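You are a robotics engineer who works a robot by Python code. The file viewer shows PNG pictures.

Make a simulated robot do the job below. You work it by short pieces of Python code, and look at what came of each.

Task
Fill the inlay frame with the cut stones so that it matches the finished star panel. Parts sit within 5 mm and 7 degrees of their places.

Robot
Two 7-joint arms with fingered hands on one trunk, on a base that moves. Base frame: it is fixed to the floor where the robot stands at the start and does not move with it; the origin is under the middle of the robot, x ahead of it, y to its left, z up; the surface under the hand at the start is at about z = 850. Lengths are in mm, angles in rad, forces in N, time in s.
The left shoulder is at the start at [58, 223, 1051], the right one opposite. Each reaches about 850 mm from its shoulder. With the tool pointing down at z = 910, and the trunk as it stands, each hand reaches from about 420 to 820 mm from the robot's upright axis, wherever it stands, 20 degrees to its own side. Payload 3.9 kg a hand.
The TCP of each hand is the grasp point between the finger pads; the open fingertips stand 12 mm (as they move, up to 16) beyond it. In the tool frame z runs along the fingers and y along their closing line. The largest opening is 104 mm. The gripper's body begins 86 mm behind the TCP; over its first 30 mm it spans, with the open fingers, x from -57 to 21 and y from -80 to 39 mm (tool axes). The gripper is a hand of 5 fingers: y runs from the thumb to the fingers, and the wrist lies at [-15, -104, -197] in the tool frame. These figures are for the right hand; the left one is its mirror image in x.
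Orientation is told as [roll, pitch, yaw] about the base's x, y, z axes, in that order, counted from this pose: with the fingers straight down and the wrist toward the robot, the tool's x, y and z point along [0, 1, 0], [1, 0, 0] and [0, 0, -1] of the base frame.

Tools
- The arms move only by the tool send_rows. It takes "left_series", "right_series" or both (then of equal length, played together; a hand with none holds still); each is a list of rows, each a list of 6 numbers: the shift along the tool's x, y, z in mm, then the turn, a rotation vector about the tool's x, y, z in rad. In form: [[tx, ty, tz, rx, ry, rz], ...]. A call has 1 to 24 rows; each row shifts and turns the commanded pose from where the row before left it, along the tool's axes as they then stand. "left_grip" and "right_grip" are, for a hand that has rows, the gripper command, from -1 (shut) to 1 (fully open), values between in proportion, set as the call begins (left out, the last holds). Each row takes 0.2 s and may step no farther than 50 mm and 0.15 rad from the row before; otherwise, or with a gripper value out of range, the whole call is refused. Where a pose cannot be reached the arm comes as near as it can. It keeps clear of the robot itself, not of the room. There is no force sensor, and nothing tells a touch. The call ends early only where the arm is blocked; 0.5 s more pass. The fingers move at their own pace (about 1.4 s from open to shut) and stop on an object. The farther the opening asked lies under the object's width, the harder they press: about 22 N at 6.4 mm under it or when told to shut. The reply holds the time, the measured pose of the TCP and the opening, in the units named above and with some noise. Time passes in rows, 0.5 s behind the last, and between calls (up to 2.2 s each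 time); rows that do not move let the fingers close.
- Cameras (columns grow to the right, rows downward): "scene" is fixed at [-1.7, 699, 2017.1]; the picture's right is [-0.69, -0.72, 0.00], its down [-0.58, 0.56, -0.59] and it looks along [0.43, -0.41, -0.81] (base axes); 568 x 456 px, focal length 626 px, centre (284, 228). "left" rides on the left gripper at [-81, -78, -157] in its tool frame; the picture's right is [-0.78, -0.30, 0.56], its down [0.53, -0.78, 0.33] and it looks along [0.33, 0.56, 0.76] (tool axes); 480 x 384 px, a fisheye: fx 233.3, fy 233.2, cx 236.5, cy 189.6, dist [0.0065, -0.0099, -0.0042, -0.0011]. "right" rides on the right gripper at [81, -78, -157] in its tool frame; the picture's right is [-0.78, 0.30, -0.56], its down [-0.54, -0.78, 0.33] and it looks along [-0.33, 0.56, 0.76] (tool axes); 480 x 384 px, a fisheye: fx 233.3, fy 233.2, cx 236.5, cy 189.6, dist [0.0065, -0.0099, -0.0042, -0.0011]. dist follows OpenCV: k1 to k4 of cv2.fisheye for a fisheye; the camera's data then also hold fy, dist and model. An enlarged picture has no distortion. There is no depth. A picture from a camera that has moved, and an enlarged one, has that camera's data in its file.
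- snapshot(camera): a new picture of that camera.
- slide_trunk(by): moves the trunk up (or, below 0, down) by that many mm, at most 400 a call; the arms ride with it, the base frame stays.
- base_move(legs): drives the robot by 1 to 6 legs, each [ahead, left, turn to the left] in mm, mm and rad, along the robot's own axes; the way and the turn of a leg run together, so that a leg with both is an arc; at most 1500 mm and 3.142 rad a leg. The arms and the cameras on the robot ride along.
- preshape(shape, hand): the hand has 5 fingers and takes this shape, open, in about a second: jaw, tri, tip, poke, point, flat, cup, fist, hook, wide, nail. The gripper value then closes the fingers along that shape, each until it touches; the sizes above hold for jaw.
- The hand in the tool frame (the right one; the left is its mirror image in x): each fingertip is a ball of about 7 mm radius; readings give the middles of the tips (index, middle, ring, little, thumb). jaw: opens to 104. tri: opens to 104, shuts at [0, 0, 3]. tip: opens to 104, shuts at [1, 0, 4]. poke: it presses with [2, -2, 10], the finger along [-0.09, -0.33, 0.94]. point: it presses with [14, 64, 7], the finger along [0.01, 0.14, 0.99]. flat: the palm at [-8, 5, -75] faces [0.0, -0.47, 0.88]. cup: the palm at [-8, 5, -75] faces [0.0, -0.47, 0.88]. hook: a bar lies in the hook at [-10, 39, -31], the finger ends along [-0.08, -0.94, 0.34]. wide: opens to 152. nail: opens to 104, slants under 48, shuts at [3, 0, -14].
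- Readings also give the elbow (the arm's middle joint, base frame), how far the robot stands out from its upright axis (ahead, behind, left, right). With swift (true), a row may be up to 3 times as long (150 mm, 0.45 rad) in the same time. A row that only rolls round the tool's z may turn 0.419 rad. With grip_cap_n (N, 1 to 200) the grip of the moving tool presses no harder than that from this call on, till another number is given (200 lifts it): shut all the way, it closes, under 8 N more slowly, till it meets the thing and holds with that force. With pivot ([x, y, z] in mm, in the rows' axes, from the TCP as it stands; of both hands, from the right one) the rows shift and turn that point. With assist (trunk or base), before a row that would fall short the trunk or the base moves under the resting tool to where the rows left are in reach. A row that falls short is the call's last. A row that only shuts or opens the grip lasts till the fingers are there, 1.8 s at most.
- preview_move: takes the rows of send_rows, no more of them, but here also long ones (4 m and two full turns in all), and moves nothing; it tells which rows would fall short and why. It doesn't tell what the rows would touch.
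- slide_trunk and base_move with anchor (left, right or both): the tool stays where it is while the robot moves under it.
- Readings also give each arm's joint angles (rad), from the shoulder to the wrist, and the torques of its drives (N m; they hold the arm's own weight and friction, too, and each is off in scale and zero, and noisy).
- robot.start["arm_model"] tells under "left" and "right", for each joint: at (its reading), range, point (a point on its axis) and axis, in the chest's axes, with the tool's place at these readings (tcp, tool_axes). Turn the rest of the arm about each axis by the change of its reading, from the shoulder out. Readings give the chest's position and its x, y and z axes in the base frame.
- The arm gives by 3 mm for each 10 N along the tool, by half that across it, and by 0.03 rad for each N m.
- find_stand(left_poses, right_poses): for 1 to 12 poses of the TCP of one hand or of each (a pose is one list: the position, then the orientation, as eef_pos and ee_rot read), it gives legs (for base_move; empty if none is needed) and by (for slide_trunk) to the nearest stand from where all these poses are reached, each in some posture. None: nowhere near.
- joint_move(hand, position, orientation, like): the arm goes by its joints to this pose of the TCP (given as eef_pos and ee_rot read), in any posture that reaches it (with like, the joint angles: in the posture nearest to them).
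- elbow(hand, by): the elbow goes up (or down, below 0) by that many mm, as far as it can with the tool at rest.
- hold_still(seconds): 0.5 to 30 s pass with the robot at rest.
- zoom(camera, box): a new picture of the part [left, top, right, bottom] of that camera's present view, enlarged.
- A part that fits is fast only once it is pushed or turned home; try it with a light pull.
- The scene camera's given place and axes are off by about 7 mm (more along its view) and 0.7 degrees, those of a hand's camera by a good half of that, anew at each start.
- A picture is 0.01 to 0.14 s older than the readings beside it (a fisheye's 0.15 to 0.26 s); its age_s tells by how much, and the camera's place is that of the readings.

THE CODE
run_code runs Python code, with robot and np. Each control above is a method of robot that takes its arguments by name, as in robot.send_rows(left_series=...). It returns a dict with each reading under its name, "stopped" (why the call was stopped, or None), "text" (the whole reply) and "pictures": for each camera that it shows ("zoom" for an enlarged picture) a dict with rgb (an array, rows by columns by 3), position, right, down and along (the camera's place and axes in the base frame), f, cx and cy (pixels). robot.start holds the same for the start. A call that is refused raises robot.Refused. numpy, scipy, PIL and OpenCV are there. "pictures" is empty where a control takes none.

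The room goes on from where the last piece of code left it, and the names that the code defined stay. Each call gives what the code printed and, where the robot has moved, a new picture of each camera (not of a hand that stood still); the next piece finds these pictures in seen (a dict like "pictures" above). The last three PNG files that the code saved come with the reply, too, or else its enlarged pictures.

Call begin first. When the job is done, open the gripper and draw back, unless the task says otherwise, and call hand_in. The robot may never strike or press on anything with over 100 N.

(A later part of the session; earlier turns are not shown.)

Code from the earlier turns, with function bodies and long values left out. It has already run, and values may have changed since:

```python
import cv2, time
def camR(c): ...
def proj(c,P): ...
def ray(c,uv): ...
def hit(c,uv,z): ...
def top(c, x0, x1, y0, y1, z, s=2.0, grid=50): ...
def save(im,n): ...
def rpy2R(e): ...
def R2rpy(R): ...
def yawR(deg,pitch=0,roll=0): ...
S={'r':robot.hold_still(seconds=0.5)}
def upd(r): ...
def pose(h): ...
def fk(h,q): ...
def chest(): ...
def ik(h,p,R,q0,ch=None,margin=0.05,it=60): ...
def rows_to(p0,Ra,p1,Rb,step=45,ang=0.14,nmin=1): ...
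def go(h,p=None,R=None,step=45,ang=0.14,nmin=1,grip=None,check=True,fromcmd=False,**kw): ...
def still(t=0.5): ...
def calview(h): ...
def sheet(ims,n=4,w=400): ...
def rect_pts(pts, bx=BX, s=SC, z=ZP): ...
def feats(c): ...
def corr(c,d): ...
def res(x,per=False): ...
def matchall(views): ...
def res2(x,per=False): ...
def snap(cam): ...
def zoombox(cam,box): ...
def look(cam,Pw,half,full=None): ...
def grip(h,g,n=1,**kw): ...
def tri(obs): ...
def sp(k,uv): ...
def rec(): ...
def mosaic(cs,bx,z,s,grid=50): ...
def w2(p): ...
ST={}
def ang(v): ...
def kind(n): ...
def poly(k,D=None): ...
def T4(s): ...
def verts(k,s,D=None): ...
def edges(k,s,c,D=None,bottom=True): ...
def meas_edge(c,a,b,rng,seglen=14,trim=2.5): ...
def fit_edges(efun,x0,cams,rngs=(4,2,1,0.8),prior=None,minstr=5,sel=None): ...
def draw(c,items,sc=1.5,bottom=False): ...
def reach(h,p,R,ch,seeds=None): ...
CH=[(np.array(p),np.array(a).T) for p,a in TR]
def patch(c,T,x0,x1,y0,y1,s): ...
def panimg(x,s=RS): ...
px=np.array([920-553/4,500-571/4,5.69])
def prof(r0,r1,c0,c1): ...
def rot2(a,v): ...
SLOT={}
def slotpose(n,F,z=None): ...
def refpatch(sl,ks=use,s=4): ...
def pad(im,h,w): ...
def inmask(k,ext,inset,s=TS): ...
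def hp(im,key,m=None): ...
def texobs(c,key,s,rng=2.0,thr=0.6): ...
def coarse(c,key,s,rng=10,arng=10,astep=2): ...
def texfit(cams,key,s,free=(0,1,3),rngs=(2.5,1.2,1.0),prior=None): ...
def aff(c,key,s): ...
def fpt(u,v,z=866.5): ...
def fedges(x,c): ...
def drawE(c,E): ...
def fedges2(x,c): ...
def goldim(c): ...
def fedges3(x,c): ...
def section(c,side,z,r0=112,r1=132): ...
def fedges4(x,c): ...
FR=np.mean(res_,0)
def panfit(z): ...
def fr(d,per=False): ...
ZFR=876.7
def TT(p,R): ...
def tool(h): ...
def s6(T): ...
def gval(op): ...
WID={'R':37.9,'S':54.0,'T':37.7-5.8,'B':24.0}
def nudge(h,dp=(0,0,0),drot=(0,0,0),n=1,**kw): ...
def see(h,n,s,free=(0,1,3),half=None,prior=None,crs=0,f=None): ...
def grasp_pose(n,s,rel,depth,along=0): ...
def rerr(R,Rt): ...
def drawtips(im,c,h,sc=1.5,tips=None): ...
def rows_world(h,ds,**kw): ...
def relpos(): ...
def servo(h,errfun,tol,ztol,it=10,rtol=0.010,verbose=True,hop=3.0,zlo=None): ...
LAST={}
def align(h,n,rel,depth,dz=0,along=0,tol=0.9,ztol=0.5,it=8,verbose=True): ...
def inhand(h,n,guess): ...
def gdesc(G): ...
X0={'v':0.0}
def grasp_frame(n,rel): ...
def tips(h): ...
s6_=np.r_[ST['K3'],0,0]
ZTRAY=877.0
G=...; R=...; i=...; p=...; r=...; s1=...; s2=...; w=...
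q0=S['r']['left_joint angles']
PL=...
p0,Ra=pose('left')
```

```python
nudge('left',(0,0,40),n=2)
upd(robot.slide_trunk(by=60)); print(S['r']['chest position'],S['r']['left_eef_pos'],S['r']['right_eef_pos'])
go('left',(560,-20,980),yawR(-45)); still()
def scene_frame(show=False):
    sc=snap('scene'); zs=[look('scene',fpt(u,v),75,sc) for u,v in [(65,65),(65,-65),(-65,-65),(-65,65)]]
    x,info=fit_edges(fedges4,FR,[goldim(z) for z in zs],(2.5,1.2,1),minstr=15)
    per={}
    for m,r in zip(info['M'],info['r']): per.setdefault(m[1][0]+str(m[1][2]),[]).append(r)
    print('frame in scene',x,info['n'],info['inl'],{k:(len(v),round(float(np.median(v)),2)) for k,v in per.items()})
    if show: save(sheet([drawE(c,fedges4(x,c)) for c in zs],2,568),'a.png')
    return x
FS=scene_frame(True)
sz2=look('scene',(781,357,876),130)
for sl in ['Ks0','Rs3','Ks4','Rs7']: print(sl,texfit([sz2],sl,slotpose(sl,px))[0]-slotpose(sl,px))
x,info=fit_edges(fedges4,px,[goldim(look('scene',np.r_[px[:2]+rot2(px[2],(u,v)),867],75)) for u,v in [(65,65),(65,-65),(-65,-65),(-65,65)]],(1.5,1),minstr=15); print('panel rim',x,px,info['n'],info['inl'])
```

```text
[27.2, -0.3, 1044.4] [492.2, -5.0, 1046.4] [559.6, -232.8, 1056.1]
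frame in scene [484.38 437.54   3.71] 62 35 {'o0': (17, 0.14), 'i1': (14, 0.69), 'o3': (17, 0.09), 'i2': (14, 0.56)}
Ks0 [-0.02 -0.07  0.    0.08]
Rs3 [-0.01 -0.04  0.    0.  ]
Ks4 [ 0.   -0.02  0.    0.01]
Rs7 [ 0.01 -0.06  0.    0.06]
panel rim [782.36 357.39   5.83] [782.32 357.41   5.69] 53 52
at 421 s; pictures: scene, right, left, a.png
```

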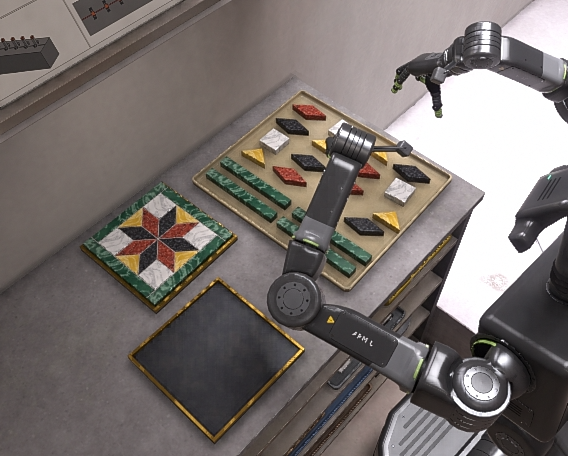

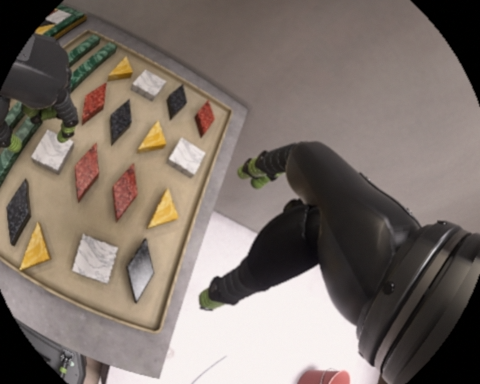

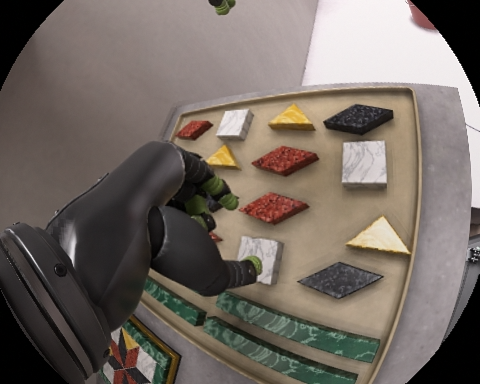

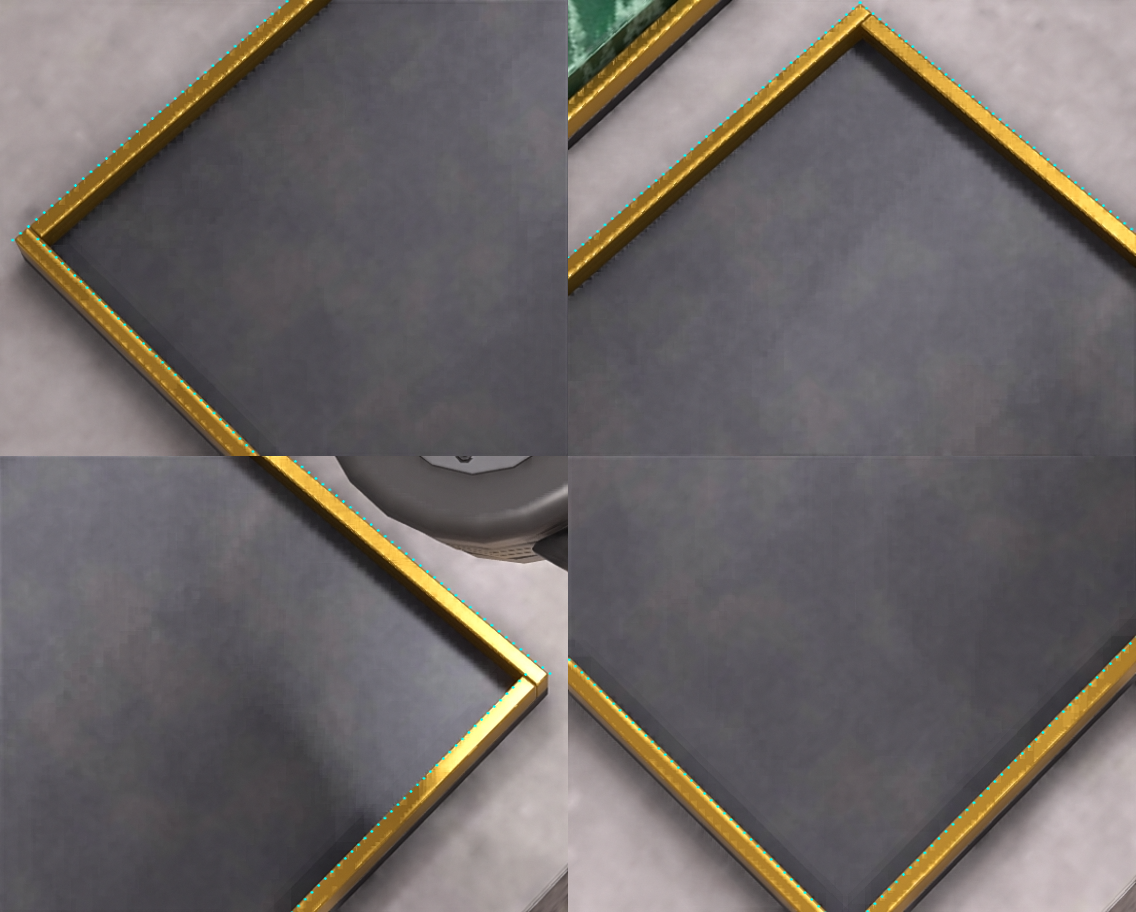

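```python
FR=np.array([484.8,437.4,3.7])
PLACED={}   # name -> slot
HELD={}
ZTRAV=940
def wrap(a): return (a+180)%360-180
def curyaw(h): return np.degrees(R2rpy(pose(h)[1])[2])
def travel(h,p,R,zt=None,**kw):
    zt=zt or ZTRAV; p0,Ra=pose(h)
    if p0[2]<zt-5: go(h,np.r_[p0[:2],zt],Ra,step=16)
    y0,y1=curyaw(h),np.degrees(R2rpy(R)[2]); q=np.r_[p[:2],max(zt,p[2])]
    if abs(y1-y0)>150: go(h,(pose(h)[0]+q)/2,yawR((y0+y1)/2),step=35,ang=0.12)
    go(h,q,R,step=35,ang=0.12,**kw)
def servo(h,errfun,tol,ztol,it=10,rtol=0.010,verbose=True,hop=3.0):
    cum=np.zeros(3); B=[]
    for k in range(it):
        e,er=errfun(); B.append(e+cum)
        ok=np.linalg.norm(e[:2])<tol*(1+0.06*k) and (abs(e[2])<ztol*(1+0.06*k)) and np.abs(er).max()<rtol*(1+0.06*k)
        if verbose or ok or k==it-1: print('   e',k,e,np.degrees(er),'ok' if ok else '')
        if ok or k==it-1: return e,er,ok
        w=0.6**np.arange(len(B))[::-1]; d=(w@np.array(B))/w.sum()-cum
        if k==0 and np.linalg.norm(d)<2: d*=0.7
        cum+=d; R=pose(h)[1]; dr=R.T@er*(0.8 if np.abs(er).max()>rtol*0.6 else 0); Z=[0,0,0]
        rows=[list(R.T@[0,0,max(d[2],0)+hop])+Z,list(R.T@np.r_[d[:2],0])+list(dr)]+[list(R.T@np.array([0,0,(min(d[2],0)-hop)/2]))+Z]*2
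        r=upd(robot.send_rows(**{h+'_series':[[float(v) for v in x] for x in rows]}))
        if r['stopped']: raise RuntimeError(r['text'])
        still()
def shape(h,sh):
    if S['r'][h+'_shape']!=sh:
        assert pose(h)[0][2]>925; upd(robot.preshape(shape=sh,hand=h))
def pick(h,n,rel,depth,sh,x0=0,force=8,extra=13,along=0,tol=1.0,ztol=0.7):
    X0['v']=x0; X0['h']=h
    p0,Ra=pose(h)
    if p0[2]<ZTRAV-5: go(h,np.r_[p0[:2],ZTRAV],Ra,step=20)
    shape(h,sh); p,R,w=grasp_pose(n,ST[n],rel,depth,along)
    travel(h,p,R,grip=gval(w+extra),grip_cap_n=force); go(h,p+[0,0,22],R,step=20); still(0.8)
    s,i,z=see(h,n,ST[n],crs=5); assert i['n']>15,i; ST[n]=s
    align(h,n,rel,depth,dz=22,along=along,tol=2,ztol=3,verbose=False)
    p,R,w=grasp_pose(n,ST[n],rel,depth,along); nudge(h,(0,0,p[2]-pose(h)[0][2]),n=3); still()
    align(h,n,rel,depth,along=along,tol=tol,ztol=ztol,verbose=False)
    s1,G0,i=inhand(h,n,np.r_[ST[n],0,0]); zg=pose(h)[0][2]-ST[n][2]
    grip(h,gval(w-8),grip_cap_n=force); still()
    nudge(h,(0,0,12),n=3); still()
    s=s6(tool(h)@G0); s4,q=coarse(look(h,s[:3],112 if n[0]=='B' else 58),n[0],s,4,3,1.5)
    s1,G,i=inhand(h,n,s4); print('picked',n,gdesc(G),'(was z %.1f)'%G0[2,3],i,'open',S['r'][h+'_opening'])
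    assert i['n']>12 and abs(G[2,3]-G0[2,3])<4,'bad grip'
    HELD[h]=dict(n=n,G=G,w=w,zg=zg+(G[2,3]-G0[2,3]),dz=G0[2,3]-zg,rel=rel)
def frame_corr(h,near,f=None,skip=(),maxn=3):
    """2D correction (camera world -> reference world) from stones already in the frame"""
    f=f or snap(h); A=[];B=[];used=[]
    for n in sorted(PLACED,key=lambda n:np.linalg.norm(ST[n][:2]-near[:2])):
        if n in skip or len(used)>=maxn: continue
        uv=proj(f,ST[n][:3])
        if not(190<uv[0]<450 and 40<uv[1]<350): continue
        s,i,z=see(h,n,ST[n],f=f)
        if i['n']<(30 if n[0]!='T' else 20): continue
        q=poly(kind(n))*0.6; used.append((n,(s-ST[n])[[0,1,3]].round(1).tolist()))
        A+= [s[:2]+rot2(s[3],v) for v in q]; B+=[ST[n][:2]+rot2(ST[n][3],v) for v in q]
    if not used: return np.zeros(2),used
    d=np.array(B)-np.array(A); return d.mean(0),used
def tool_for(h,target):
    G=HELD[h]['G']; Tt=T4(target)@np.linalg.inv(G); return Tt[:3,3],Tt[:3,:3]
def level_tool_for(h,target):
    G=HELD[h]['G']; T=tool(h); s=s6(T@G); yw=curyaw(h)+wrap(target[3]-s[3]); R=yawR(yw)
    return target[:3]-R@G[:3,3],R
def setdown(h,target,free=(0,0),inframe=True,tol=0.6,it=8):
    H=HELD[h]; n=H['n']; free=np.r_[free,0]; zfl=target[2]+H['zg']
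    p,R=level_tool_for(h,target); p[2]=zfl
    travel(h,p+free,R); go(h,p+free+[0,0,26],R,step=16); still()
    s1,G,i=inhand(h,n,s6(tool(h)@H['G'])); print('arrived',gdesc(G),i); assert i['n']>12
    H['zg']+=G[2,3]-H['G'][2,3]; H['G']=G; zfl=target[2]+H['zg']
    p,R=level_tool_for(h,target); p[2]=zfl; pc,Rc=pose(h)
    nudge(h,np.r_[(p+free-pc)[:2],0],rerr(Rc,R)); nudge(h,(0,0,zfl+4-pc[2]),n=4); still()
    pc,Rc=pose(h); nudge(h,np.r_[(p-pc)[:2]*0.8,0]); nudge(h,(0,0,zfl-0.7-pc[2]),n=2); still()
    def ef():
        f=snap(h); g=s6(tool(h)@H['G']); s,i,z=see(h,n,np.r_[g[:2],target[2],g[3]],f=f); LAST['z']=z
        assert i['n']>12,i
        c,used=frame_corr(h,target,f) if inframe else (np.zeros(2),[]); s[:2]+=c; LAST['s']=s; LAST['used']=used
        return np.r_[target[:2]-s[:2],(zfl-0.7-pose(h)[0][2])*0.7],np.array([0,0,np.radians(wrap(target[3]-s[3]))])
    servo(h,ef,tol,0.6,it,0.009 if inframe else 0.05); print('refs',LAST['used'])
    ST[n]=LAST['s']
def release(h,extra=7,inframe=True,up=True):
    H=HELD.pop(h); n=H['n']; grip(h,gval(H['w']+extra)); still()
    f=snap(h); s,i,z=see(h,n,ST[n],crs=4,f=f); c,used=frame_corr(h,s,f,skip=(n,)) if inframe else (np.zeros(2),[]); s[:2]+=c
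    print('released',n,'moved',s-ST[n],i,used); ST[n]=s; LAST['z']=z
    if up: nudge(h,(0,0,20),n=4); nudge(h,(0,0,ZTRAV-pose(h)[0][2]),n=2)
def slot_err(n,sl=None):
    t=slotpose(sl or PLACED[n],FR); return np.r_[rot2(-FR[2],ST[n][:2]-t[:2]),wrap(ST[n][3]-t[3])]
pick('left','K3',-67.5,5,'tip')
setdown('left',slotpose('Ks0',FR,ZFR)); print(slot_err('K3','Ks0'))
save(drawtips(draw(LAST['z'],[('R',ST['K3'])]),LAST['z'],'left',tips=tips('left')),'a.png')
```

```text
e 2 [0.26 0.44 0.  ] [ 0.16 -0.25  0.15] ok
   e 0 [-0.26  0.07 -0.4 ] [ 0.16 -0.25  0.11] ok
picked K3 in tool [-0.44 -0.26 -1.07] yaw/tilt [66.7   0.11  0.29] (was z -1.3) {'n': 125, 'of': 138, 'rms': 0.179} open 31.7
arrived in tool [-1.69  0.56 -0.5 ] yaw/tilt [68.1   1.44 -0.15] {'n': 118, 'of': 133, 'rms': 0.188}
   e 0 [-0.59 -2.49 -0.41] [0.   0.   1.67] 
   e 1 [-0.82  1.21 -0.83] [ 0.    0.   -1.69] 
   e 2 [ 0.28  1.65 -0.13] [0.   0.   1.01] 
   e 3 [-0.62  0.62  0.36] [0.   0.   0.33] 
   e 4 [ 0.31 -0.7  -0.34] [0.   0.   0.04] 
   e 5 [-0.02 -0.73 -0.55] [0.   0.   0.37] ok
refs []
[ 0.07  0.73 -0.37]
at 453 s; pictures: scene, left, a.png
```

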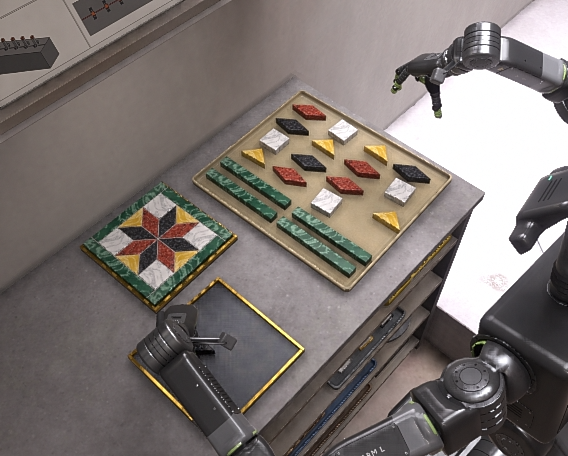

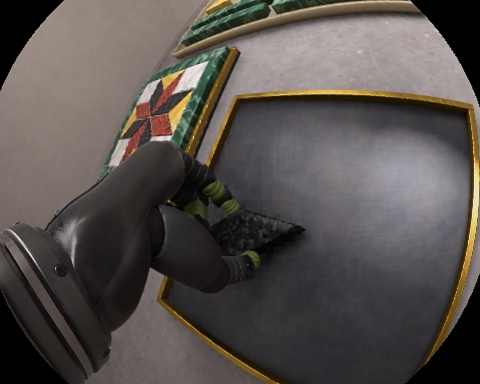

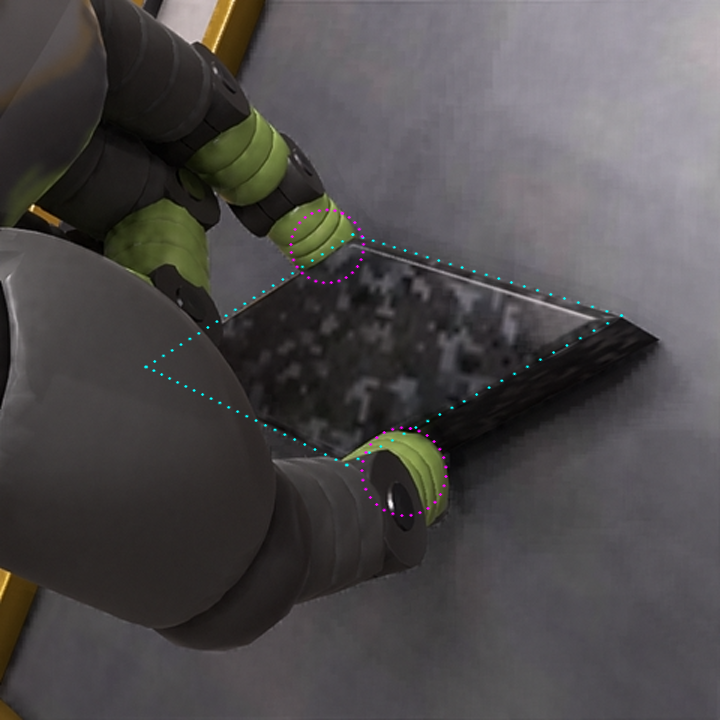

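```python
release('left'); PLACED['K3']='Ks0'
def scene_check(names=None,save_=True):
    sc=snap('scene'); out=[]
    for n in (names or PLACED):
        z=look('scene',ST[n][:3],60 if n[0]!='B' else 110,sc); s,q=coarse(z,n[0],ST[n],5,4,1); s,i=texfit([z],n,s)
        good=i['n']>=25 and q>0.2
        old=ST[n].copy()
        if good: ST[n]=s
        print(n,PLACED.get(n),'err',slot_err(n) if n in PLACED else ST[n],'change',(s-old)[[0,1,3]],i['n'],'' if good else 'NOT SEEN')
    if save_:
        z=look('scene',np.r_[FR[:2],870],150,sc); save(frame_view([z]),'frame.png')
def frame_view(cs,s=3,outline=True):
    T=T4([FR[0],FR[1],ZFR,FR[2]]); out=None
    for c in cs:
        im,ok=patch(c,T,-140,140,-140,140,s)
        if out is None: out=im; have=ok
        else: out[ok&~have]=im[ok&~have]; have|=ok
    out=np.ascontiguousarray(out[::-1,::-1])
    if outline:
        for sl in SLOT:
            q=verts(kind(sl),np.r_[SLOT[sl][:2],0,SLOT[sl][2]])[0]
            for a,b in zip(q,np.roll(q,1,0)):
                for t in np.linspace(0,1,int(np.linalg.norm(b-a)/4)+2):
                    v=a+t*(b-a); cv2.circle(out,(int(((140-v[1])*s-.5)*16),int(((140-v[0])*s-.5)*16)),10,(0,255,255),-1,cv2.LINE_AA,4)
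    return out
travel('left',np.r_[ST['R3'][:2],ZTRAV],yawR(-49)); still()
scene_check()
```

```text
released K3 moved [-0.12  0.03  0.   -0.08] {'n': 117, 'of': 134, 'rms': 0.186} []
K3 Ks0 err [-0.07  0.72 -0.31] change [-0.02 -0.04  0.15] 139
at 461 s; pictures: scene, left, frame.png
```

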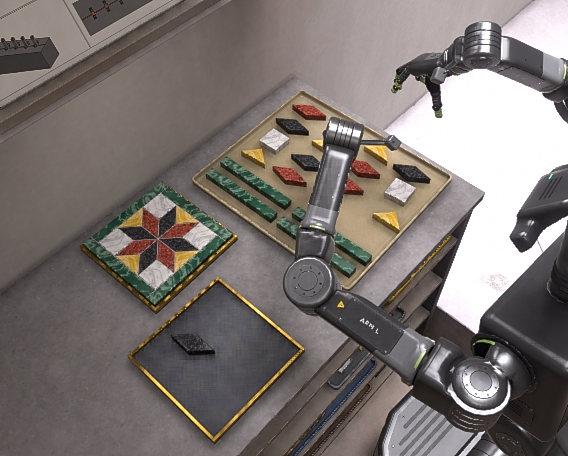

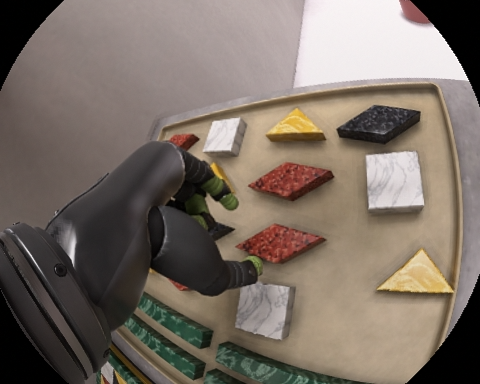

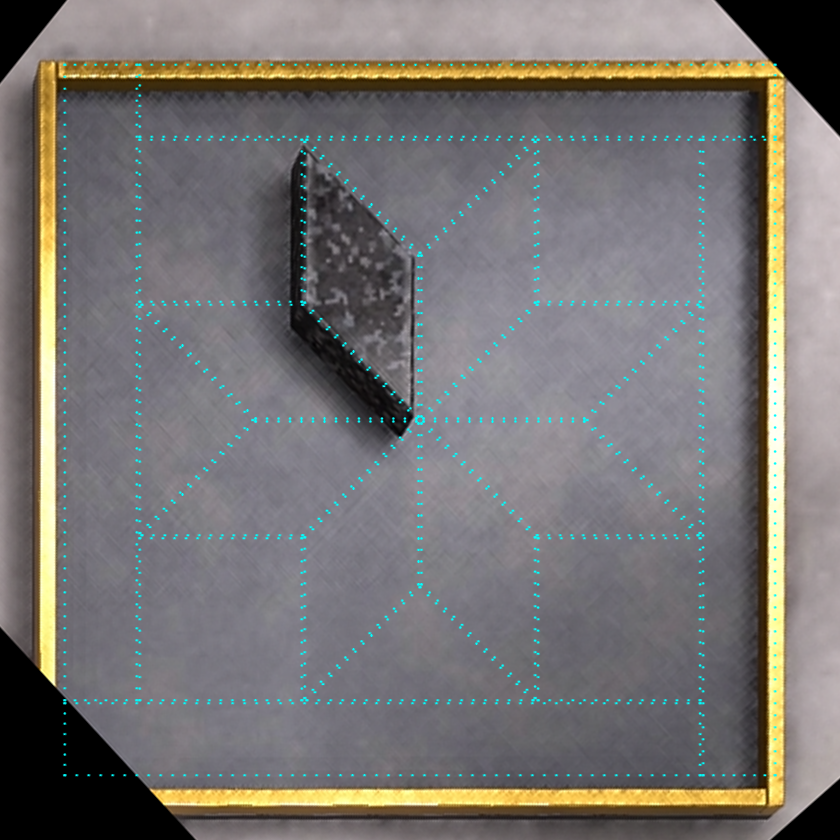

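```python
def rh_target(sl,out=0.3):
    t=slotpose(sl,FR,ZFR); t[:2]+=rot2(t[3],(out,0)); return t
def do_rh(n,sl,rel):
    pick('left',n,rel,5,'tip',x0=1.5 if rel<0 else -1.5)
    t=rh_target(sl); setdown('left',t,free=rot2(t[3]+67.5,(4,0))); print(slot_err(n,sl))
    save(drawtips(draw(LAST['z'],[('R',ST[n])]),LAST['z'],'left',tips=tips('left')),'a.png')
do_rh('R3','Rs1',-67.5)
```

```text
e 0 [0.86 0.91 0.9 ] [ 0.    0.   -0.01] ok
   e 7 [ 0.24 -2.45  0.4 ] [ 0.    0.   -0.12] 
picked R3 in tool [-2.   -0.08 -2.71] yaw/tilt [67.29  1.11  0.47] (was z -3.1) {'n': 140, 'of': 143, 'rms': 0.154} open 33.1
arrived in tool [-2.   -0.08 -2.71] yaw/tilt [67.29  1.11  0.47] {'n': 0, 'rms': 9}
Traceback (most recent call last):
  File "code46", line 8, in <module>
    do_rh('R3','Rs1',-67.5)
    ~~~~~^^^^^^^^^^^^^^^^^^
  File "code46", line 6, in do_rh
    t=rh_target(sl); setdown('left',t,free=rot2(t[3]+67.5,(4,0))); print(slot_err(n,sl))
                     ~~~~~~~^^^^^^^^^^^^^^^^^^^^^^^^^^^^^^^^^^^^^
  File "code44", line 70, in setdown
    s1,G,i=inhand(h,n,s6(tool(h)@H['G'])); print('arrived',gdesc(G),i); assert i['n']>12
                                                                               ^^^^^^^^^
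AssertionError
at 488 s; pictures: scene, left, 1034_zoom.png, 1036_zoom.png, 1045_zoom.png
```

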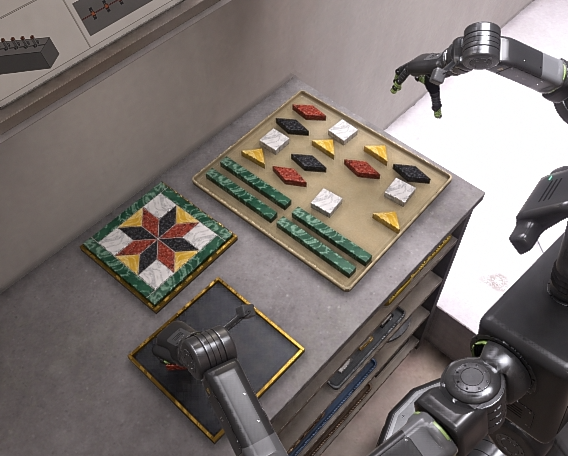

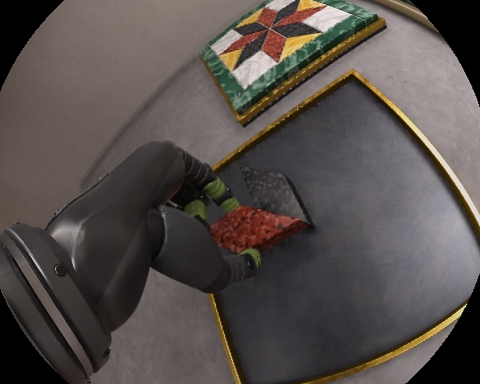

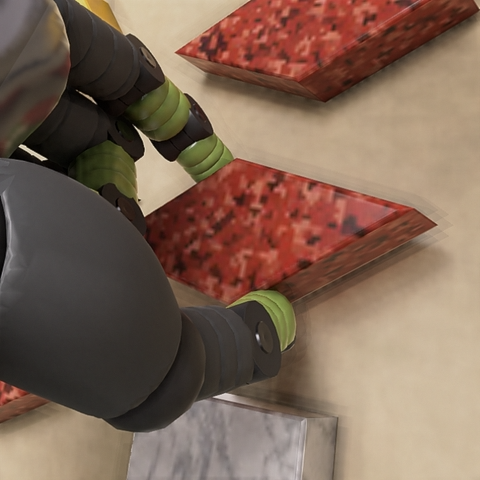

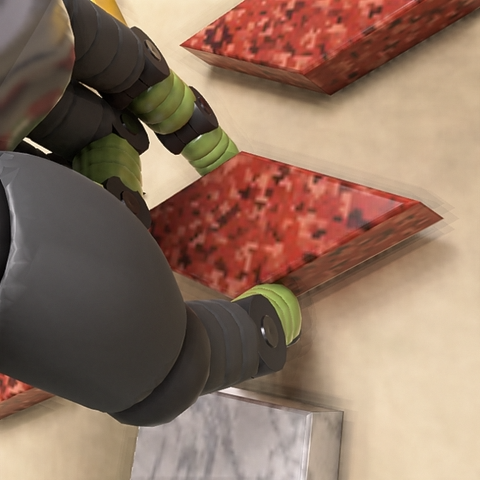

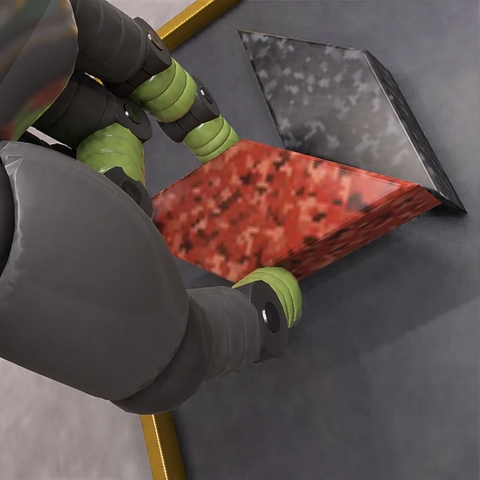

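```python
def inhand(h,n,guess):
    z=look(h,guess[:3],{'R':58,'S':48,'T':48,'B':112}[kind(n)]); LAST['z']=z
    pr=np.array([.01,.01,.01,.01,.02,.02])
    s,i=texfit([z],n,guess,(0,1,2,3,4,5),prior=pr)
    if i['n']<40:
        g,q=coarse(z,n[0],guess,6,6,1.5); s2,i2=texfit([z],n,g,(0,1,2,3,4,5),rngs=(3,2.5,1.5,1.0),prior=pr)
        if i2['n']>i['n']: s,i=s2,i2
    return s,np.linalg.inv(tool(h))@T4(s),i
for k in range(3):
    s1,G,i=inhand('left','R3',s6(tool('left')@HELD['left']['G'])); print(s1,gdesc(G),i,tips('left'),S['r']['left_opening']); still(1)
save(drawtips(draw(LAST['z'],[('R',s1)],bottom=True),LAST['z'],'left',tips=tips('left')),'a.png')
```

```text
[500.97 486.03 901.8   72.56   1.7    1.82] in tool [-3.42  3.13 -1.98] yaw/tilt [68.39  2.12  1.63] {'n': 140, 'of': 143, 'rms': 0.156} [[-0.9, 23.2, 4.2], [-1.2, -23.8, 2.1]] 34.1
[501.11 486.02 901.74  72.53   1.67   1.76] in tool [-3.34  3.27 -1.93] yaw/tilt [68.35  2.08  1.58] {'n': 141, 'of': 143, 'rms': 0.158} [[-0.9, 23.2, 4.2], [-1.2, -23.8, 2.1]] 34.1
[500.6  486.12 901.73  73.16   1.95   1.12] in tool [-3.2   2.77 -1.92] yaw/tilt [68.98  2.31  0.92] {'n': 142, 'of': 142, 'rms': 0.156} [[-0.7, 22.7, 3.8], [-0.6, -24.7, 3.1]] 34.1
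at 491 s; pictures: scene, a.png
```

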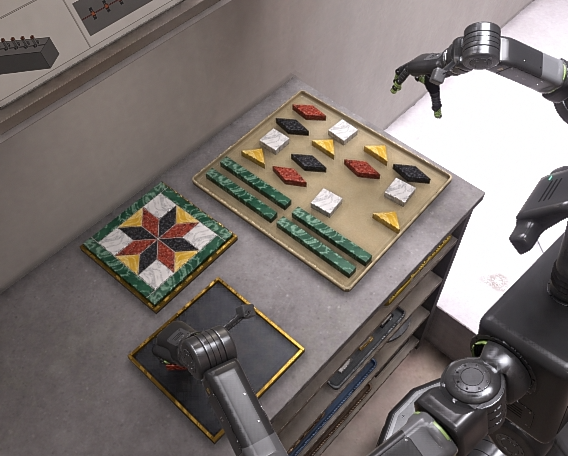

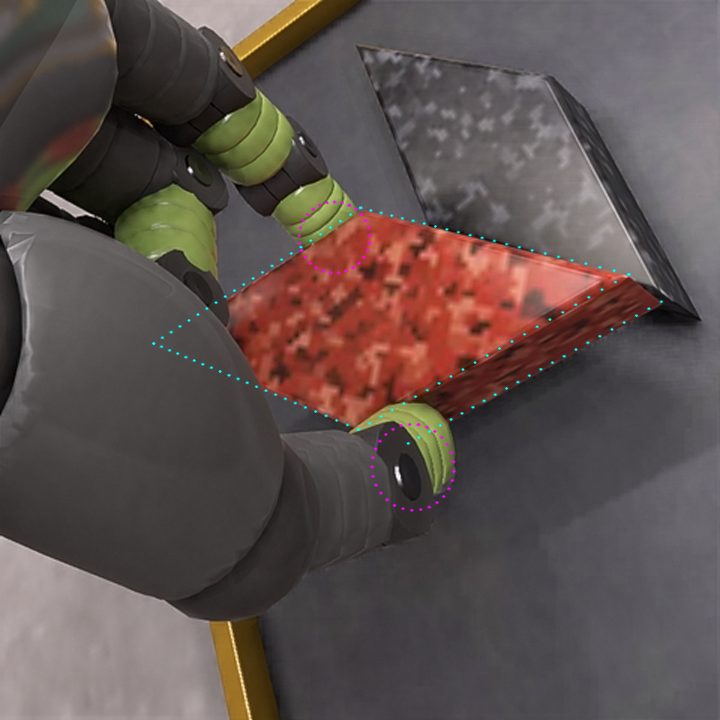

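```python
def setdown(h,target,free=(0,0),inframe=True,tol=0.6,it=8,press=0.9):
    H=HELD[h]; n=H['n']; free=np.r_[free,0]
    def refresh():
        s1,G,i=inhand(h,n,s6(tool(h)@H['G'])); assert i['n']>12,i
        H['zg']+=G[2,3]-H['G'][2,3]; H['G']=G
        p,R=level_tool_for(h,target); p[2]=target[2]+H['zg']; return p,R
    p,R=level_tool_for(h,target); p[2]=target[2]+H['zg']
    if np.linalg.norm((p-pose(h)[0])[:2])>15: travel(h,p+free,R)
    go(h,p+free+[0,0,26],R,step=16); still()
    p,R=refresh(); print('arrived',gdesc(H['G'])); pc,Rc=pose(h)
    nudge(h,np.r_[(p+free-pc)[:2],0],rerr(Rc,R)); nudge(h,(0,0,p[2]+4-pc[2]),n=4); still()
    p,R=refresh(); zfl=p[2]
    pc,Rc=pose(h); nudge(h,np.r_[(p-pc)[:2]*0.75,0],rerr(Rc,R)*0.7); nudge(h,(0,0,zfl-press-pc[2]),n=2); still()
    def ef():
        f=snap(h); g=s6(tool(h)@H['G']); g=np.r_[g[:2],target[2],g[3]]; s,i,z=see(h,n,g,f=f)
        if i['n']<30: s,i,z=see(h,n,g,f=f,crs=5)
        LAST['z']=z; assert i['n']>12,i
        c,used=frame_corr(h,target,f) if inframe else (np.zeros(2),[]); s[:2]+=c; LAST['s']=s; LAST['used']=used
        return np.r_[target[:2]-s[:2],(zfl-press-pose(h)[0][2])*0.7],np.array([0,0,np.radians(wrap(target[3]-s[3]))])
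    servo(h,ef,tol,0.7,it,0.010 if inframe else 0.06); print('refs',LAST['used'])
    ST[n]=LAST['s']
t=rh_target('Rs1'); setdown('left',t,free=rot2(t[3]+67.5,(4,0))); print(slot_err('R3','Rs1'))
save(drawtips(draw(LAST['z'],[('R',ST['R3'])]),LAST['z'],'left',tips=tips('left')),'a.png')
```

```text
arrived in tool [-3.18  0.74 -1.59] yaw/tilt [68.22  2.62  0.32]
   e 0 [ 0.94 -0.35 -1.19] [0.   0.   0.71] 
   e 1 [ 0.17 -0.39 -0.35] [0.   0.   0.46] ok
refs [('K3', [-0.0, 1.0, -0.1])]
[-0.03  0.68 -0.46]
at 497 s; pictures: scene, left, a.png
```

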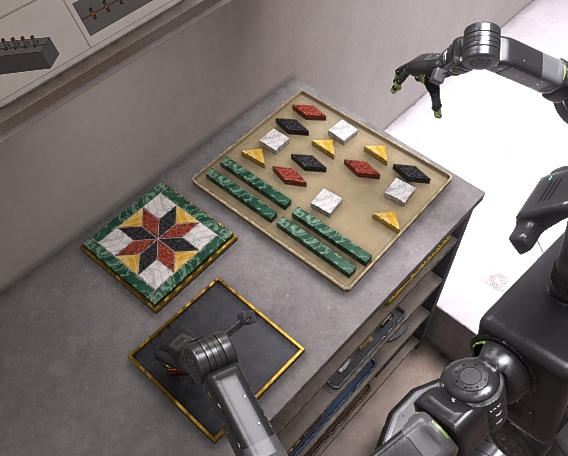

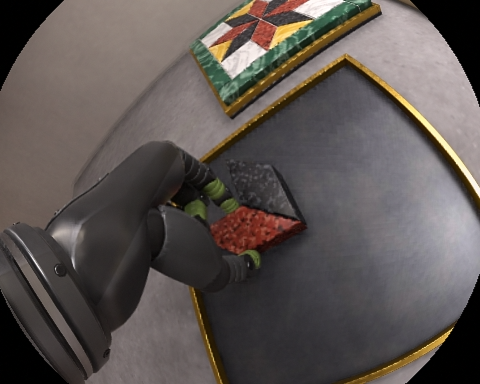

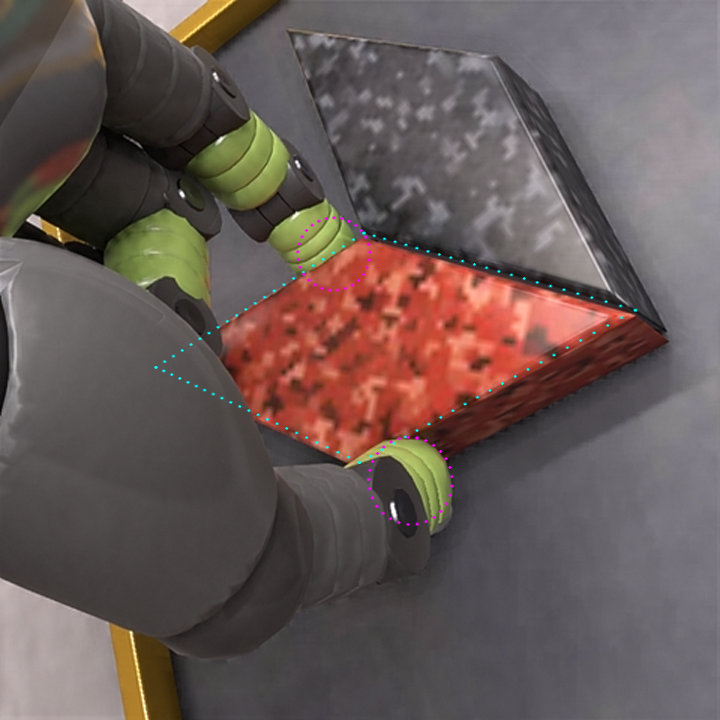

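```python
release('left'); PLACED['R3']='Rs1'
def trunk(level):
    """level: mm relative to the start height; hands are raised first when it goes down"""
    cur=-175-S['r']['trunk travel left (down, up)'][0]; by=level-cur
    if abs(by)<8: return
    for h in ('left','right'):
        p,R=pose(h)
        if p[2]+by<945: go(h,np.r_[p[:2],950-by],R,step=25)
    upd(robot.slide_trunk(by=float(by)))
travel('left',np.r_[600,-20,ZTRAV],yawR(-49)); still()
scene_check()
trunk(-70); print(S['r']['chest position'],pose('left')[0],pose('right')[0])
p0,Ra=pose('left')
for n,rel in [('K1',-67.5),('R1',112.5)]:
    p,R,w=grasp_pose(n,ST[n],rel,5)
    print(robot.preview_move(left_series=rows_to(p0,Ra,np.r_[p[:2],ZTRAV],R)+[[0,0,33,0,0,0]]*2)['text'][:300])
```

```text
released R3 moved [-1.16 -0.57  0.    0.76] {'n': 138, 'of': 144, 'rms': 0.168} [('K3', [0.9, 0.6, -0.1])]
K3 Ks0 err [-0.07  0.73 -0.32] change [ 0.    0.   -0.01] 139 
R3 Rs1 err [-1.16  0.11  0.41] change [ 0.07 -0.08  0.1 ] 153 
[55.2, -0.9, 980.1] [601.5 -17.  951.6] [ 556.1 -230.8 1001.9]
every row is in reach
left fingertips at the last pose, as now bent (base frame): [[737.0, -73.0, 869.0], [722.0, -43.0, 921.0], [732.0, -30.0, 929.0], [740.0, -22.0, 936.0], [699.0, -29.0, 871.0]]
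every row is in reach
left fingertips at the last pose, as now bent (base frame): [[737.0, -11.0, 870.0], [725.0, 21.0, 921.0], [736.0, 33.0, 929.0], [744.0, 40.0, 936.0], [702.0, 37.0, 871.0]]
at 508 s; pictures: scene, right, left, frame.png
```

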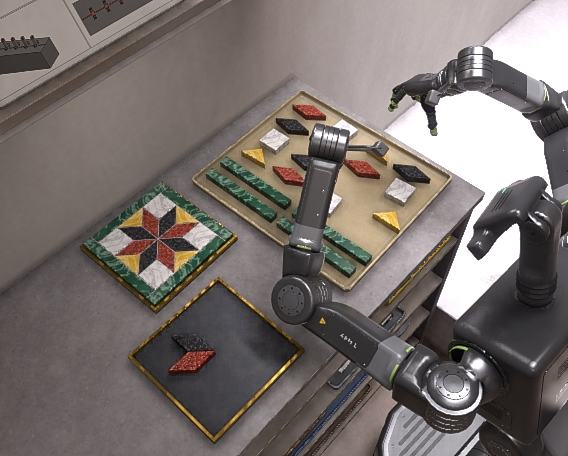

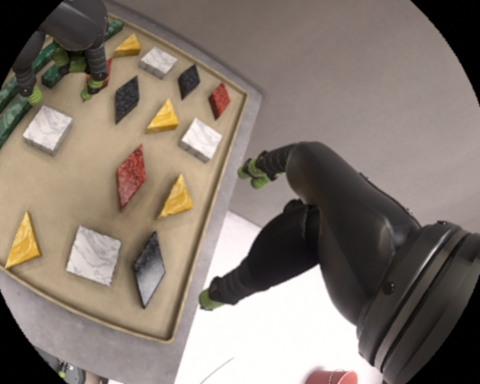

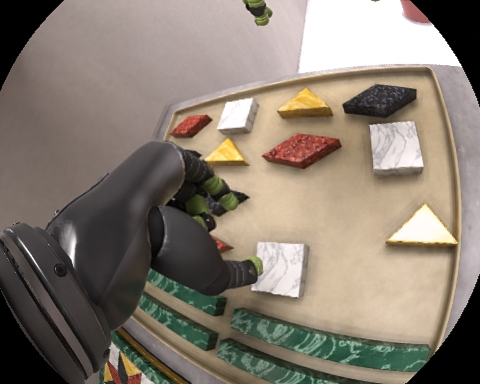

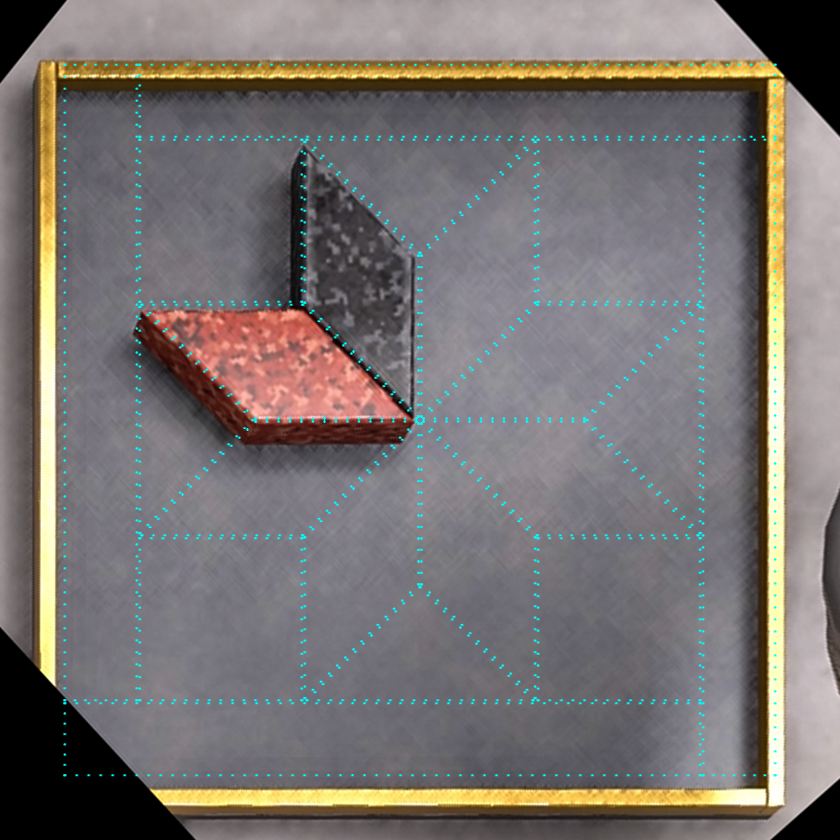

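```python
def do_rh(n,sl,rel,bias=(0,0),lvl=None,rel_now=True):
    pick('left',n,rel,5,'tip',x0=1.5 if rel<0 else -1.5,tol=1.3,ztol=0.9)
    if lvl is not None:
        p,R=pose('left'); travel('left',np.r_[560,120,ZTRAV],R); trunk(lvl)
    t=rh_target(sl); t[:2]+=rot2(FR[2],bias); setdown('left',t,free=rot2(t[3]+67.5,(4,0)),press=1.6); print('held',slot_err(n,sl))
    s1,G,i=inhand('left',n,np.r_[ST[n],0,0]); print('6dof',s1,gdesc(G))
    if rel_now:
        release('left'); PLACED[n]=sl; print('final',slot_err(n))
        save(draw(LAST['z'],[]),'a.png')
do_rh('K1','Ks2',-67.5,bias=(-0.3,0),lvl=0)
travel('left',np.r_[600,-60,ZTRAV],yawR(-49)); still(); scene_check()
```

```text
e 1 [1.13 0.45 0.  ] [ 0.06  0.28 -0.2 ] ok
   e 0 [-0.4  -1.01  0.7 ] [ 0.02  0.32 -0.14] ok
picked K1 in tool [-3.51  0.77 -2.7 ] yaw/tilt [67.31 -0.17  0.46] (was z -3.1) {'n': 128, 'of': 143, 'rms': 0.172} open 31.8
arrived in tool [-4.29  0.2  -1.93] yaw/tilt [67.35  1.44 -0.31]
   e 0 [ 0.65 -0.35 -0.66] [ 0.    0.   -1.34] 
   e 1 [ 0.27 -0.34 -1.22] [0.   0.   1.86] 
   e 2 [ 0.33 -1.39 -0.94] [ 0.    0.   -0.01] 
   e 3 [ 0.63 -0.48 -0.52] [ 0.    0.   -1.21] 
   e 4 [-0.75 -0.12 -0.8 ] [ 0.    0.   -0.72] 
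   e 5 [-0.62  0.49 -0.52] [ 0.   0.  -0.5] 
   e 6 [-0.25  0.63 -0.66] [0.   0.   0.15] ok
refs [('R3', [1.7, 0.7, 0.1]), ('K3', [1.3, 0.8, -0.1])]
held [-0.21 -0.37 -0.15]
6dof [463.69 482.77 877.46 115.94   0.14  -0.8 ] in tool [-4.06  0.43 -2.97] yaw/tilt [68.39 -0.67 -0.59]
released K1 moved [-0.16 -0.08  0.    0.12] {'n': 122, 'of': 139, 'rms': 0.182} [('R3', [1.6, 1.1, 0.2]), ('K3', [1.3, 1.2, -0.1])]
final [-0.37 -0.43 -0.03]
K3 Ks0 err [-0.07  0.72 -0.3 ] change [-0.   -0.01  0.02] 137 
R3 Rs1 err [-0.84  0.02  0.61] change [ 0.32 -0.06  0.2 ] 152 
K1 Ks2 err [-0.03 -0.48  0.05] change [ 0.34 -0.02  0.08] 120
at 551 s; pictures: scene, right, left, a.png, frame.png
```

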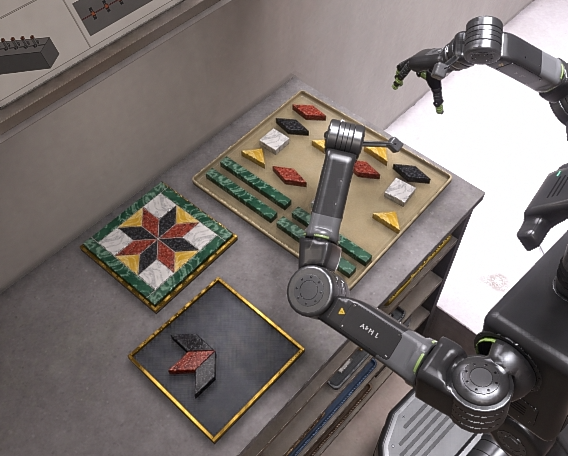

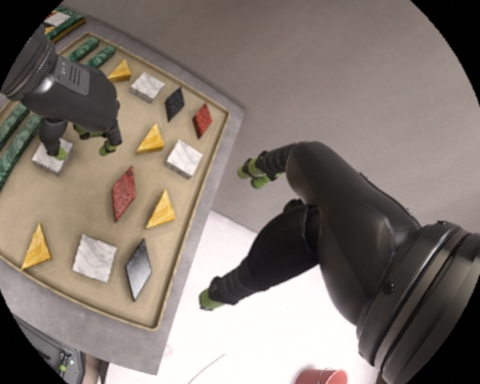

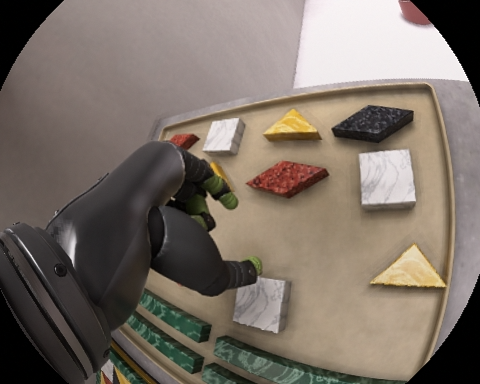

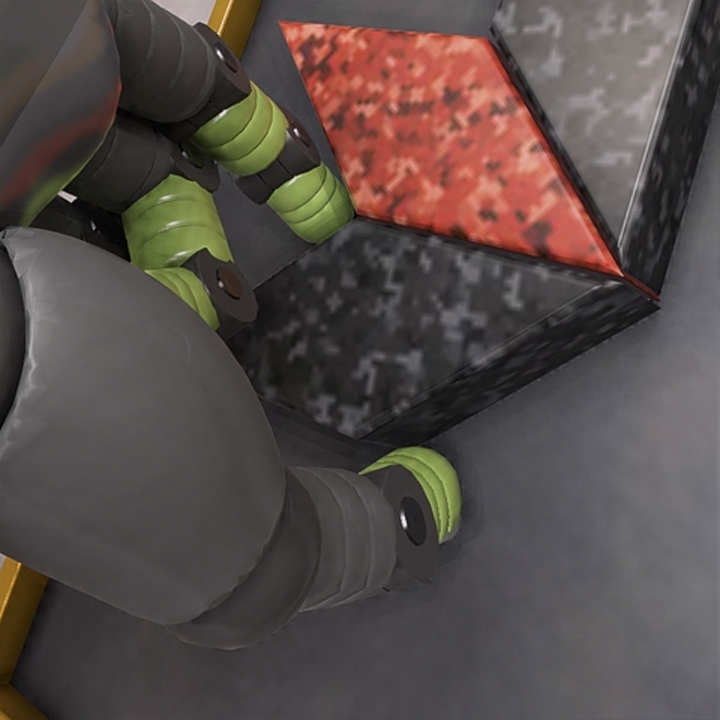

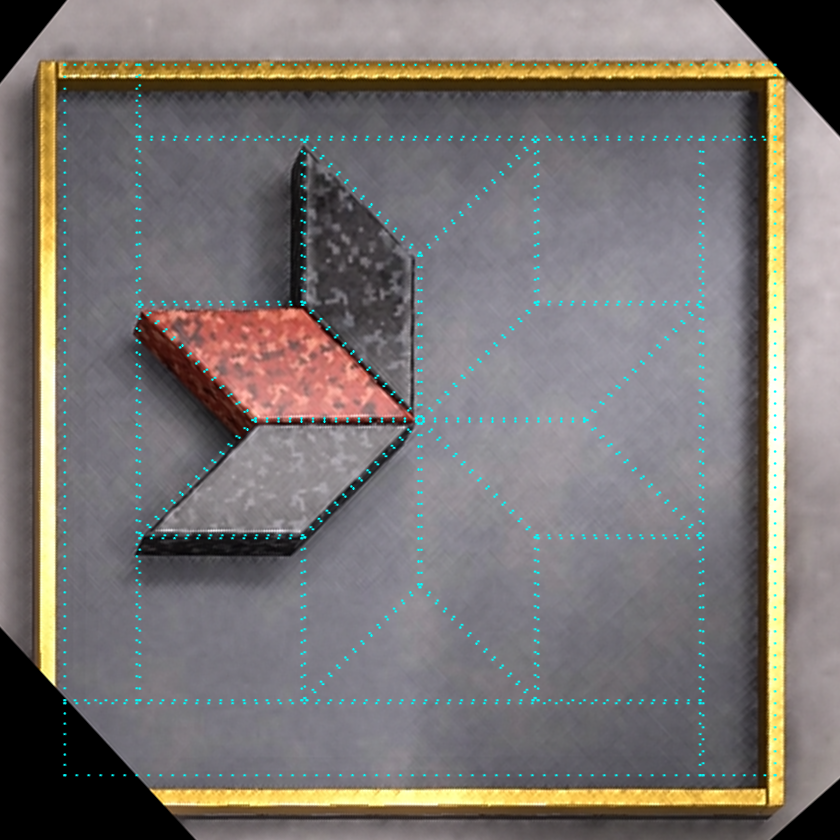

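```python
def pv(h,pts):
    p0,Ra=pose(h); rows=[]
    for p,R in pts:
        rows+=rows_to(p0,Ra,np.array(p,float),R,110,0.4); p0,Ra=np.array(p,float),R
    return robot.preview_move(**{h+'_series':rows})['text'].split('\n')[0][:330]
t=rh_target('Rs3')
pts=[((520,200,940),yawR(20)),(np.r_[t[:2],940],yawR(93.7)),(np.r_[t[:2],873],yawR(93.7))]
print(S['r']['left_joint angles'],pv('left',pts))
travel('left',np.r_[540,60,ZTRAV],yawR(-30)); trunk(80); print(S['r']['chest position']); go('left',(540,60,950),yawR(-30),step=25)
print(S['r']['left_joint angles'],pv('left',pts))
p,R,w=grasp_pose('R4',ST['R4'],-67.5,5); print(pv('left',[(np.r_[p[:2],940],R),(p,R)]))
```

```text
[1.569, 0.152, -0.993, 1.312, 1.126, -1.401, 0.159] every row is in reach
[-8.0, -0.3, 1139.4]
[1.147, 0.428, -0.853, 1.751, 0.848, -1.518, 0.445] every row is in reach
every row is in reach
at 555 s; pictures: scene, right, left
```

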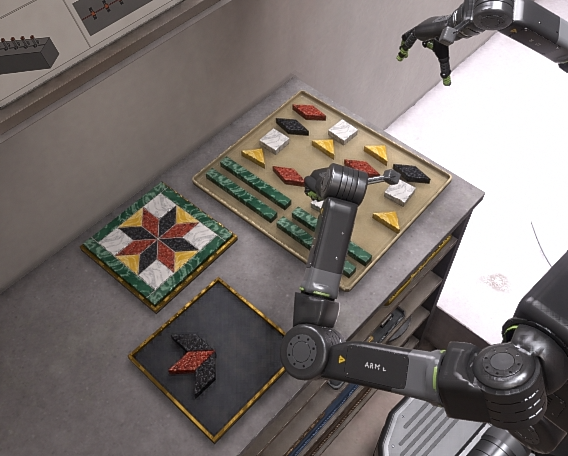

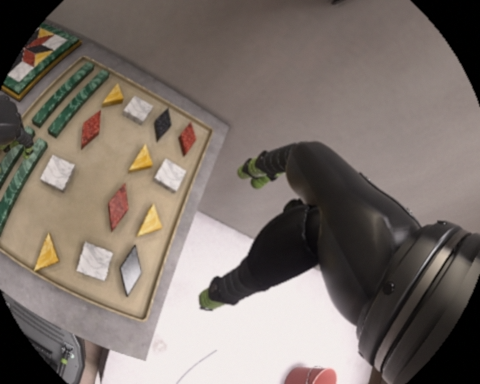

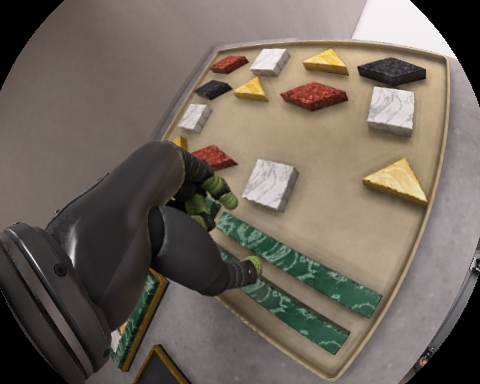

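```python
do_rh('R4','Rs3',-67.5)
print(S['r']['left_joint angles'])
travel('left',np.r_[540,60,ZTRAV],yawR(-10)); still(); scene_check()
```

```text
e 0 [-0.06  0.43  1.5 ] [-0.07  0.09 -0.  ] ok
   e 1 [-0.8   0.52  0.5 ] [0.05 0.04 0.19] ok
picked R4 in tool [-2.52 -1.99 -3.97] yaw/tilt [67.81  0.79  0.91] (was z -2.8) {'n': 127, 'of': 140, 'rms': 0.196} open 33.4
arrived in tool [-4.2   0.11 -2.55] yaw/tilt [68.07  2.42  1.09]
   e 0 [ 0.59  1.1  -0.44] [ 0.    0.   -0.16] 
   e 1 [ 0.57 -0.14 -1.49] [ 0.    0.   -0.08] 
   e 2 [ 0.37 -0.06 -1.35] [ 0.    0.   -0.02] 
   e 3 [ 0.08 -0.04 -1.35] [0.   0.   0.23] 
   e 4 [-0.12  0.05 -0.44] [0.   0.   0.07] ok
refs [('K1', [0.9, 0.6, -0.1]), ('R3', [1.0, 0.5, -0.1]), ('K3', [1.0, 0.5, -0.1])]
held [-0.16  0.05 -0.07]
6dof [438.24 453.77 878.12 161.12  -0.63  -0.24] in tool [-4.02 -1.91 -5.42] yaw/tilt [67.16 -0.14  0.76]
released R4 moved [ 0.27  0.31  0.   -0.1 ] {'n': 119, 'of': 134, 'rms': 0.199} [('K1', [0.8, -0.3, -0.1]), ('R3', [0.7, -0.4, -0.1]), ('K3', [0.5, -0.2, -0.1])]
final [ 0.14  0.35 -0.17]
[1.677, 1.175, -1.606, 1.836, 1.073, -1.981, 2.196]
K3 Ks0 err [-0.07  0.72 -0.3 ] change [ 0. -0. -0.] 137 
R3 Rs1 err [-0.84  0.02  0.62] change [ 0.   -0.    0.01] 153 
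K1 Ks2 err [-0.03 -0.47  0.04] change [ 0.    0.01 -0.01] 116 
R4 Rs3 err [ 0.04  0.14 -0.14] change [-0.08 -0.21  0.03] 131
at 593 s; pictures: scene, left, a.png, frame.png
```

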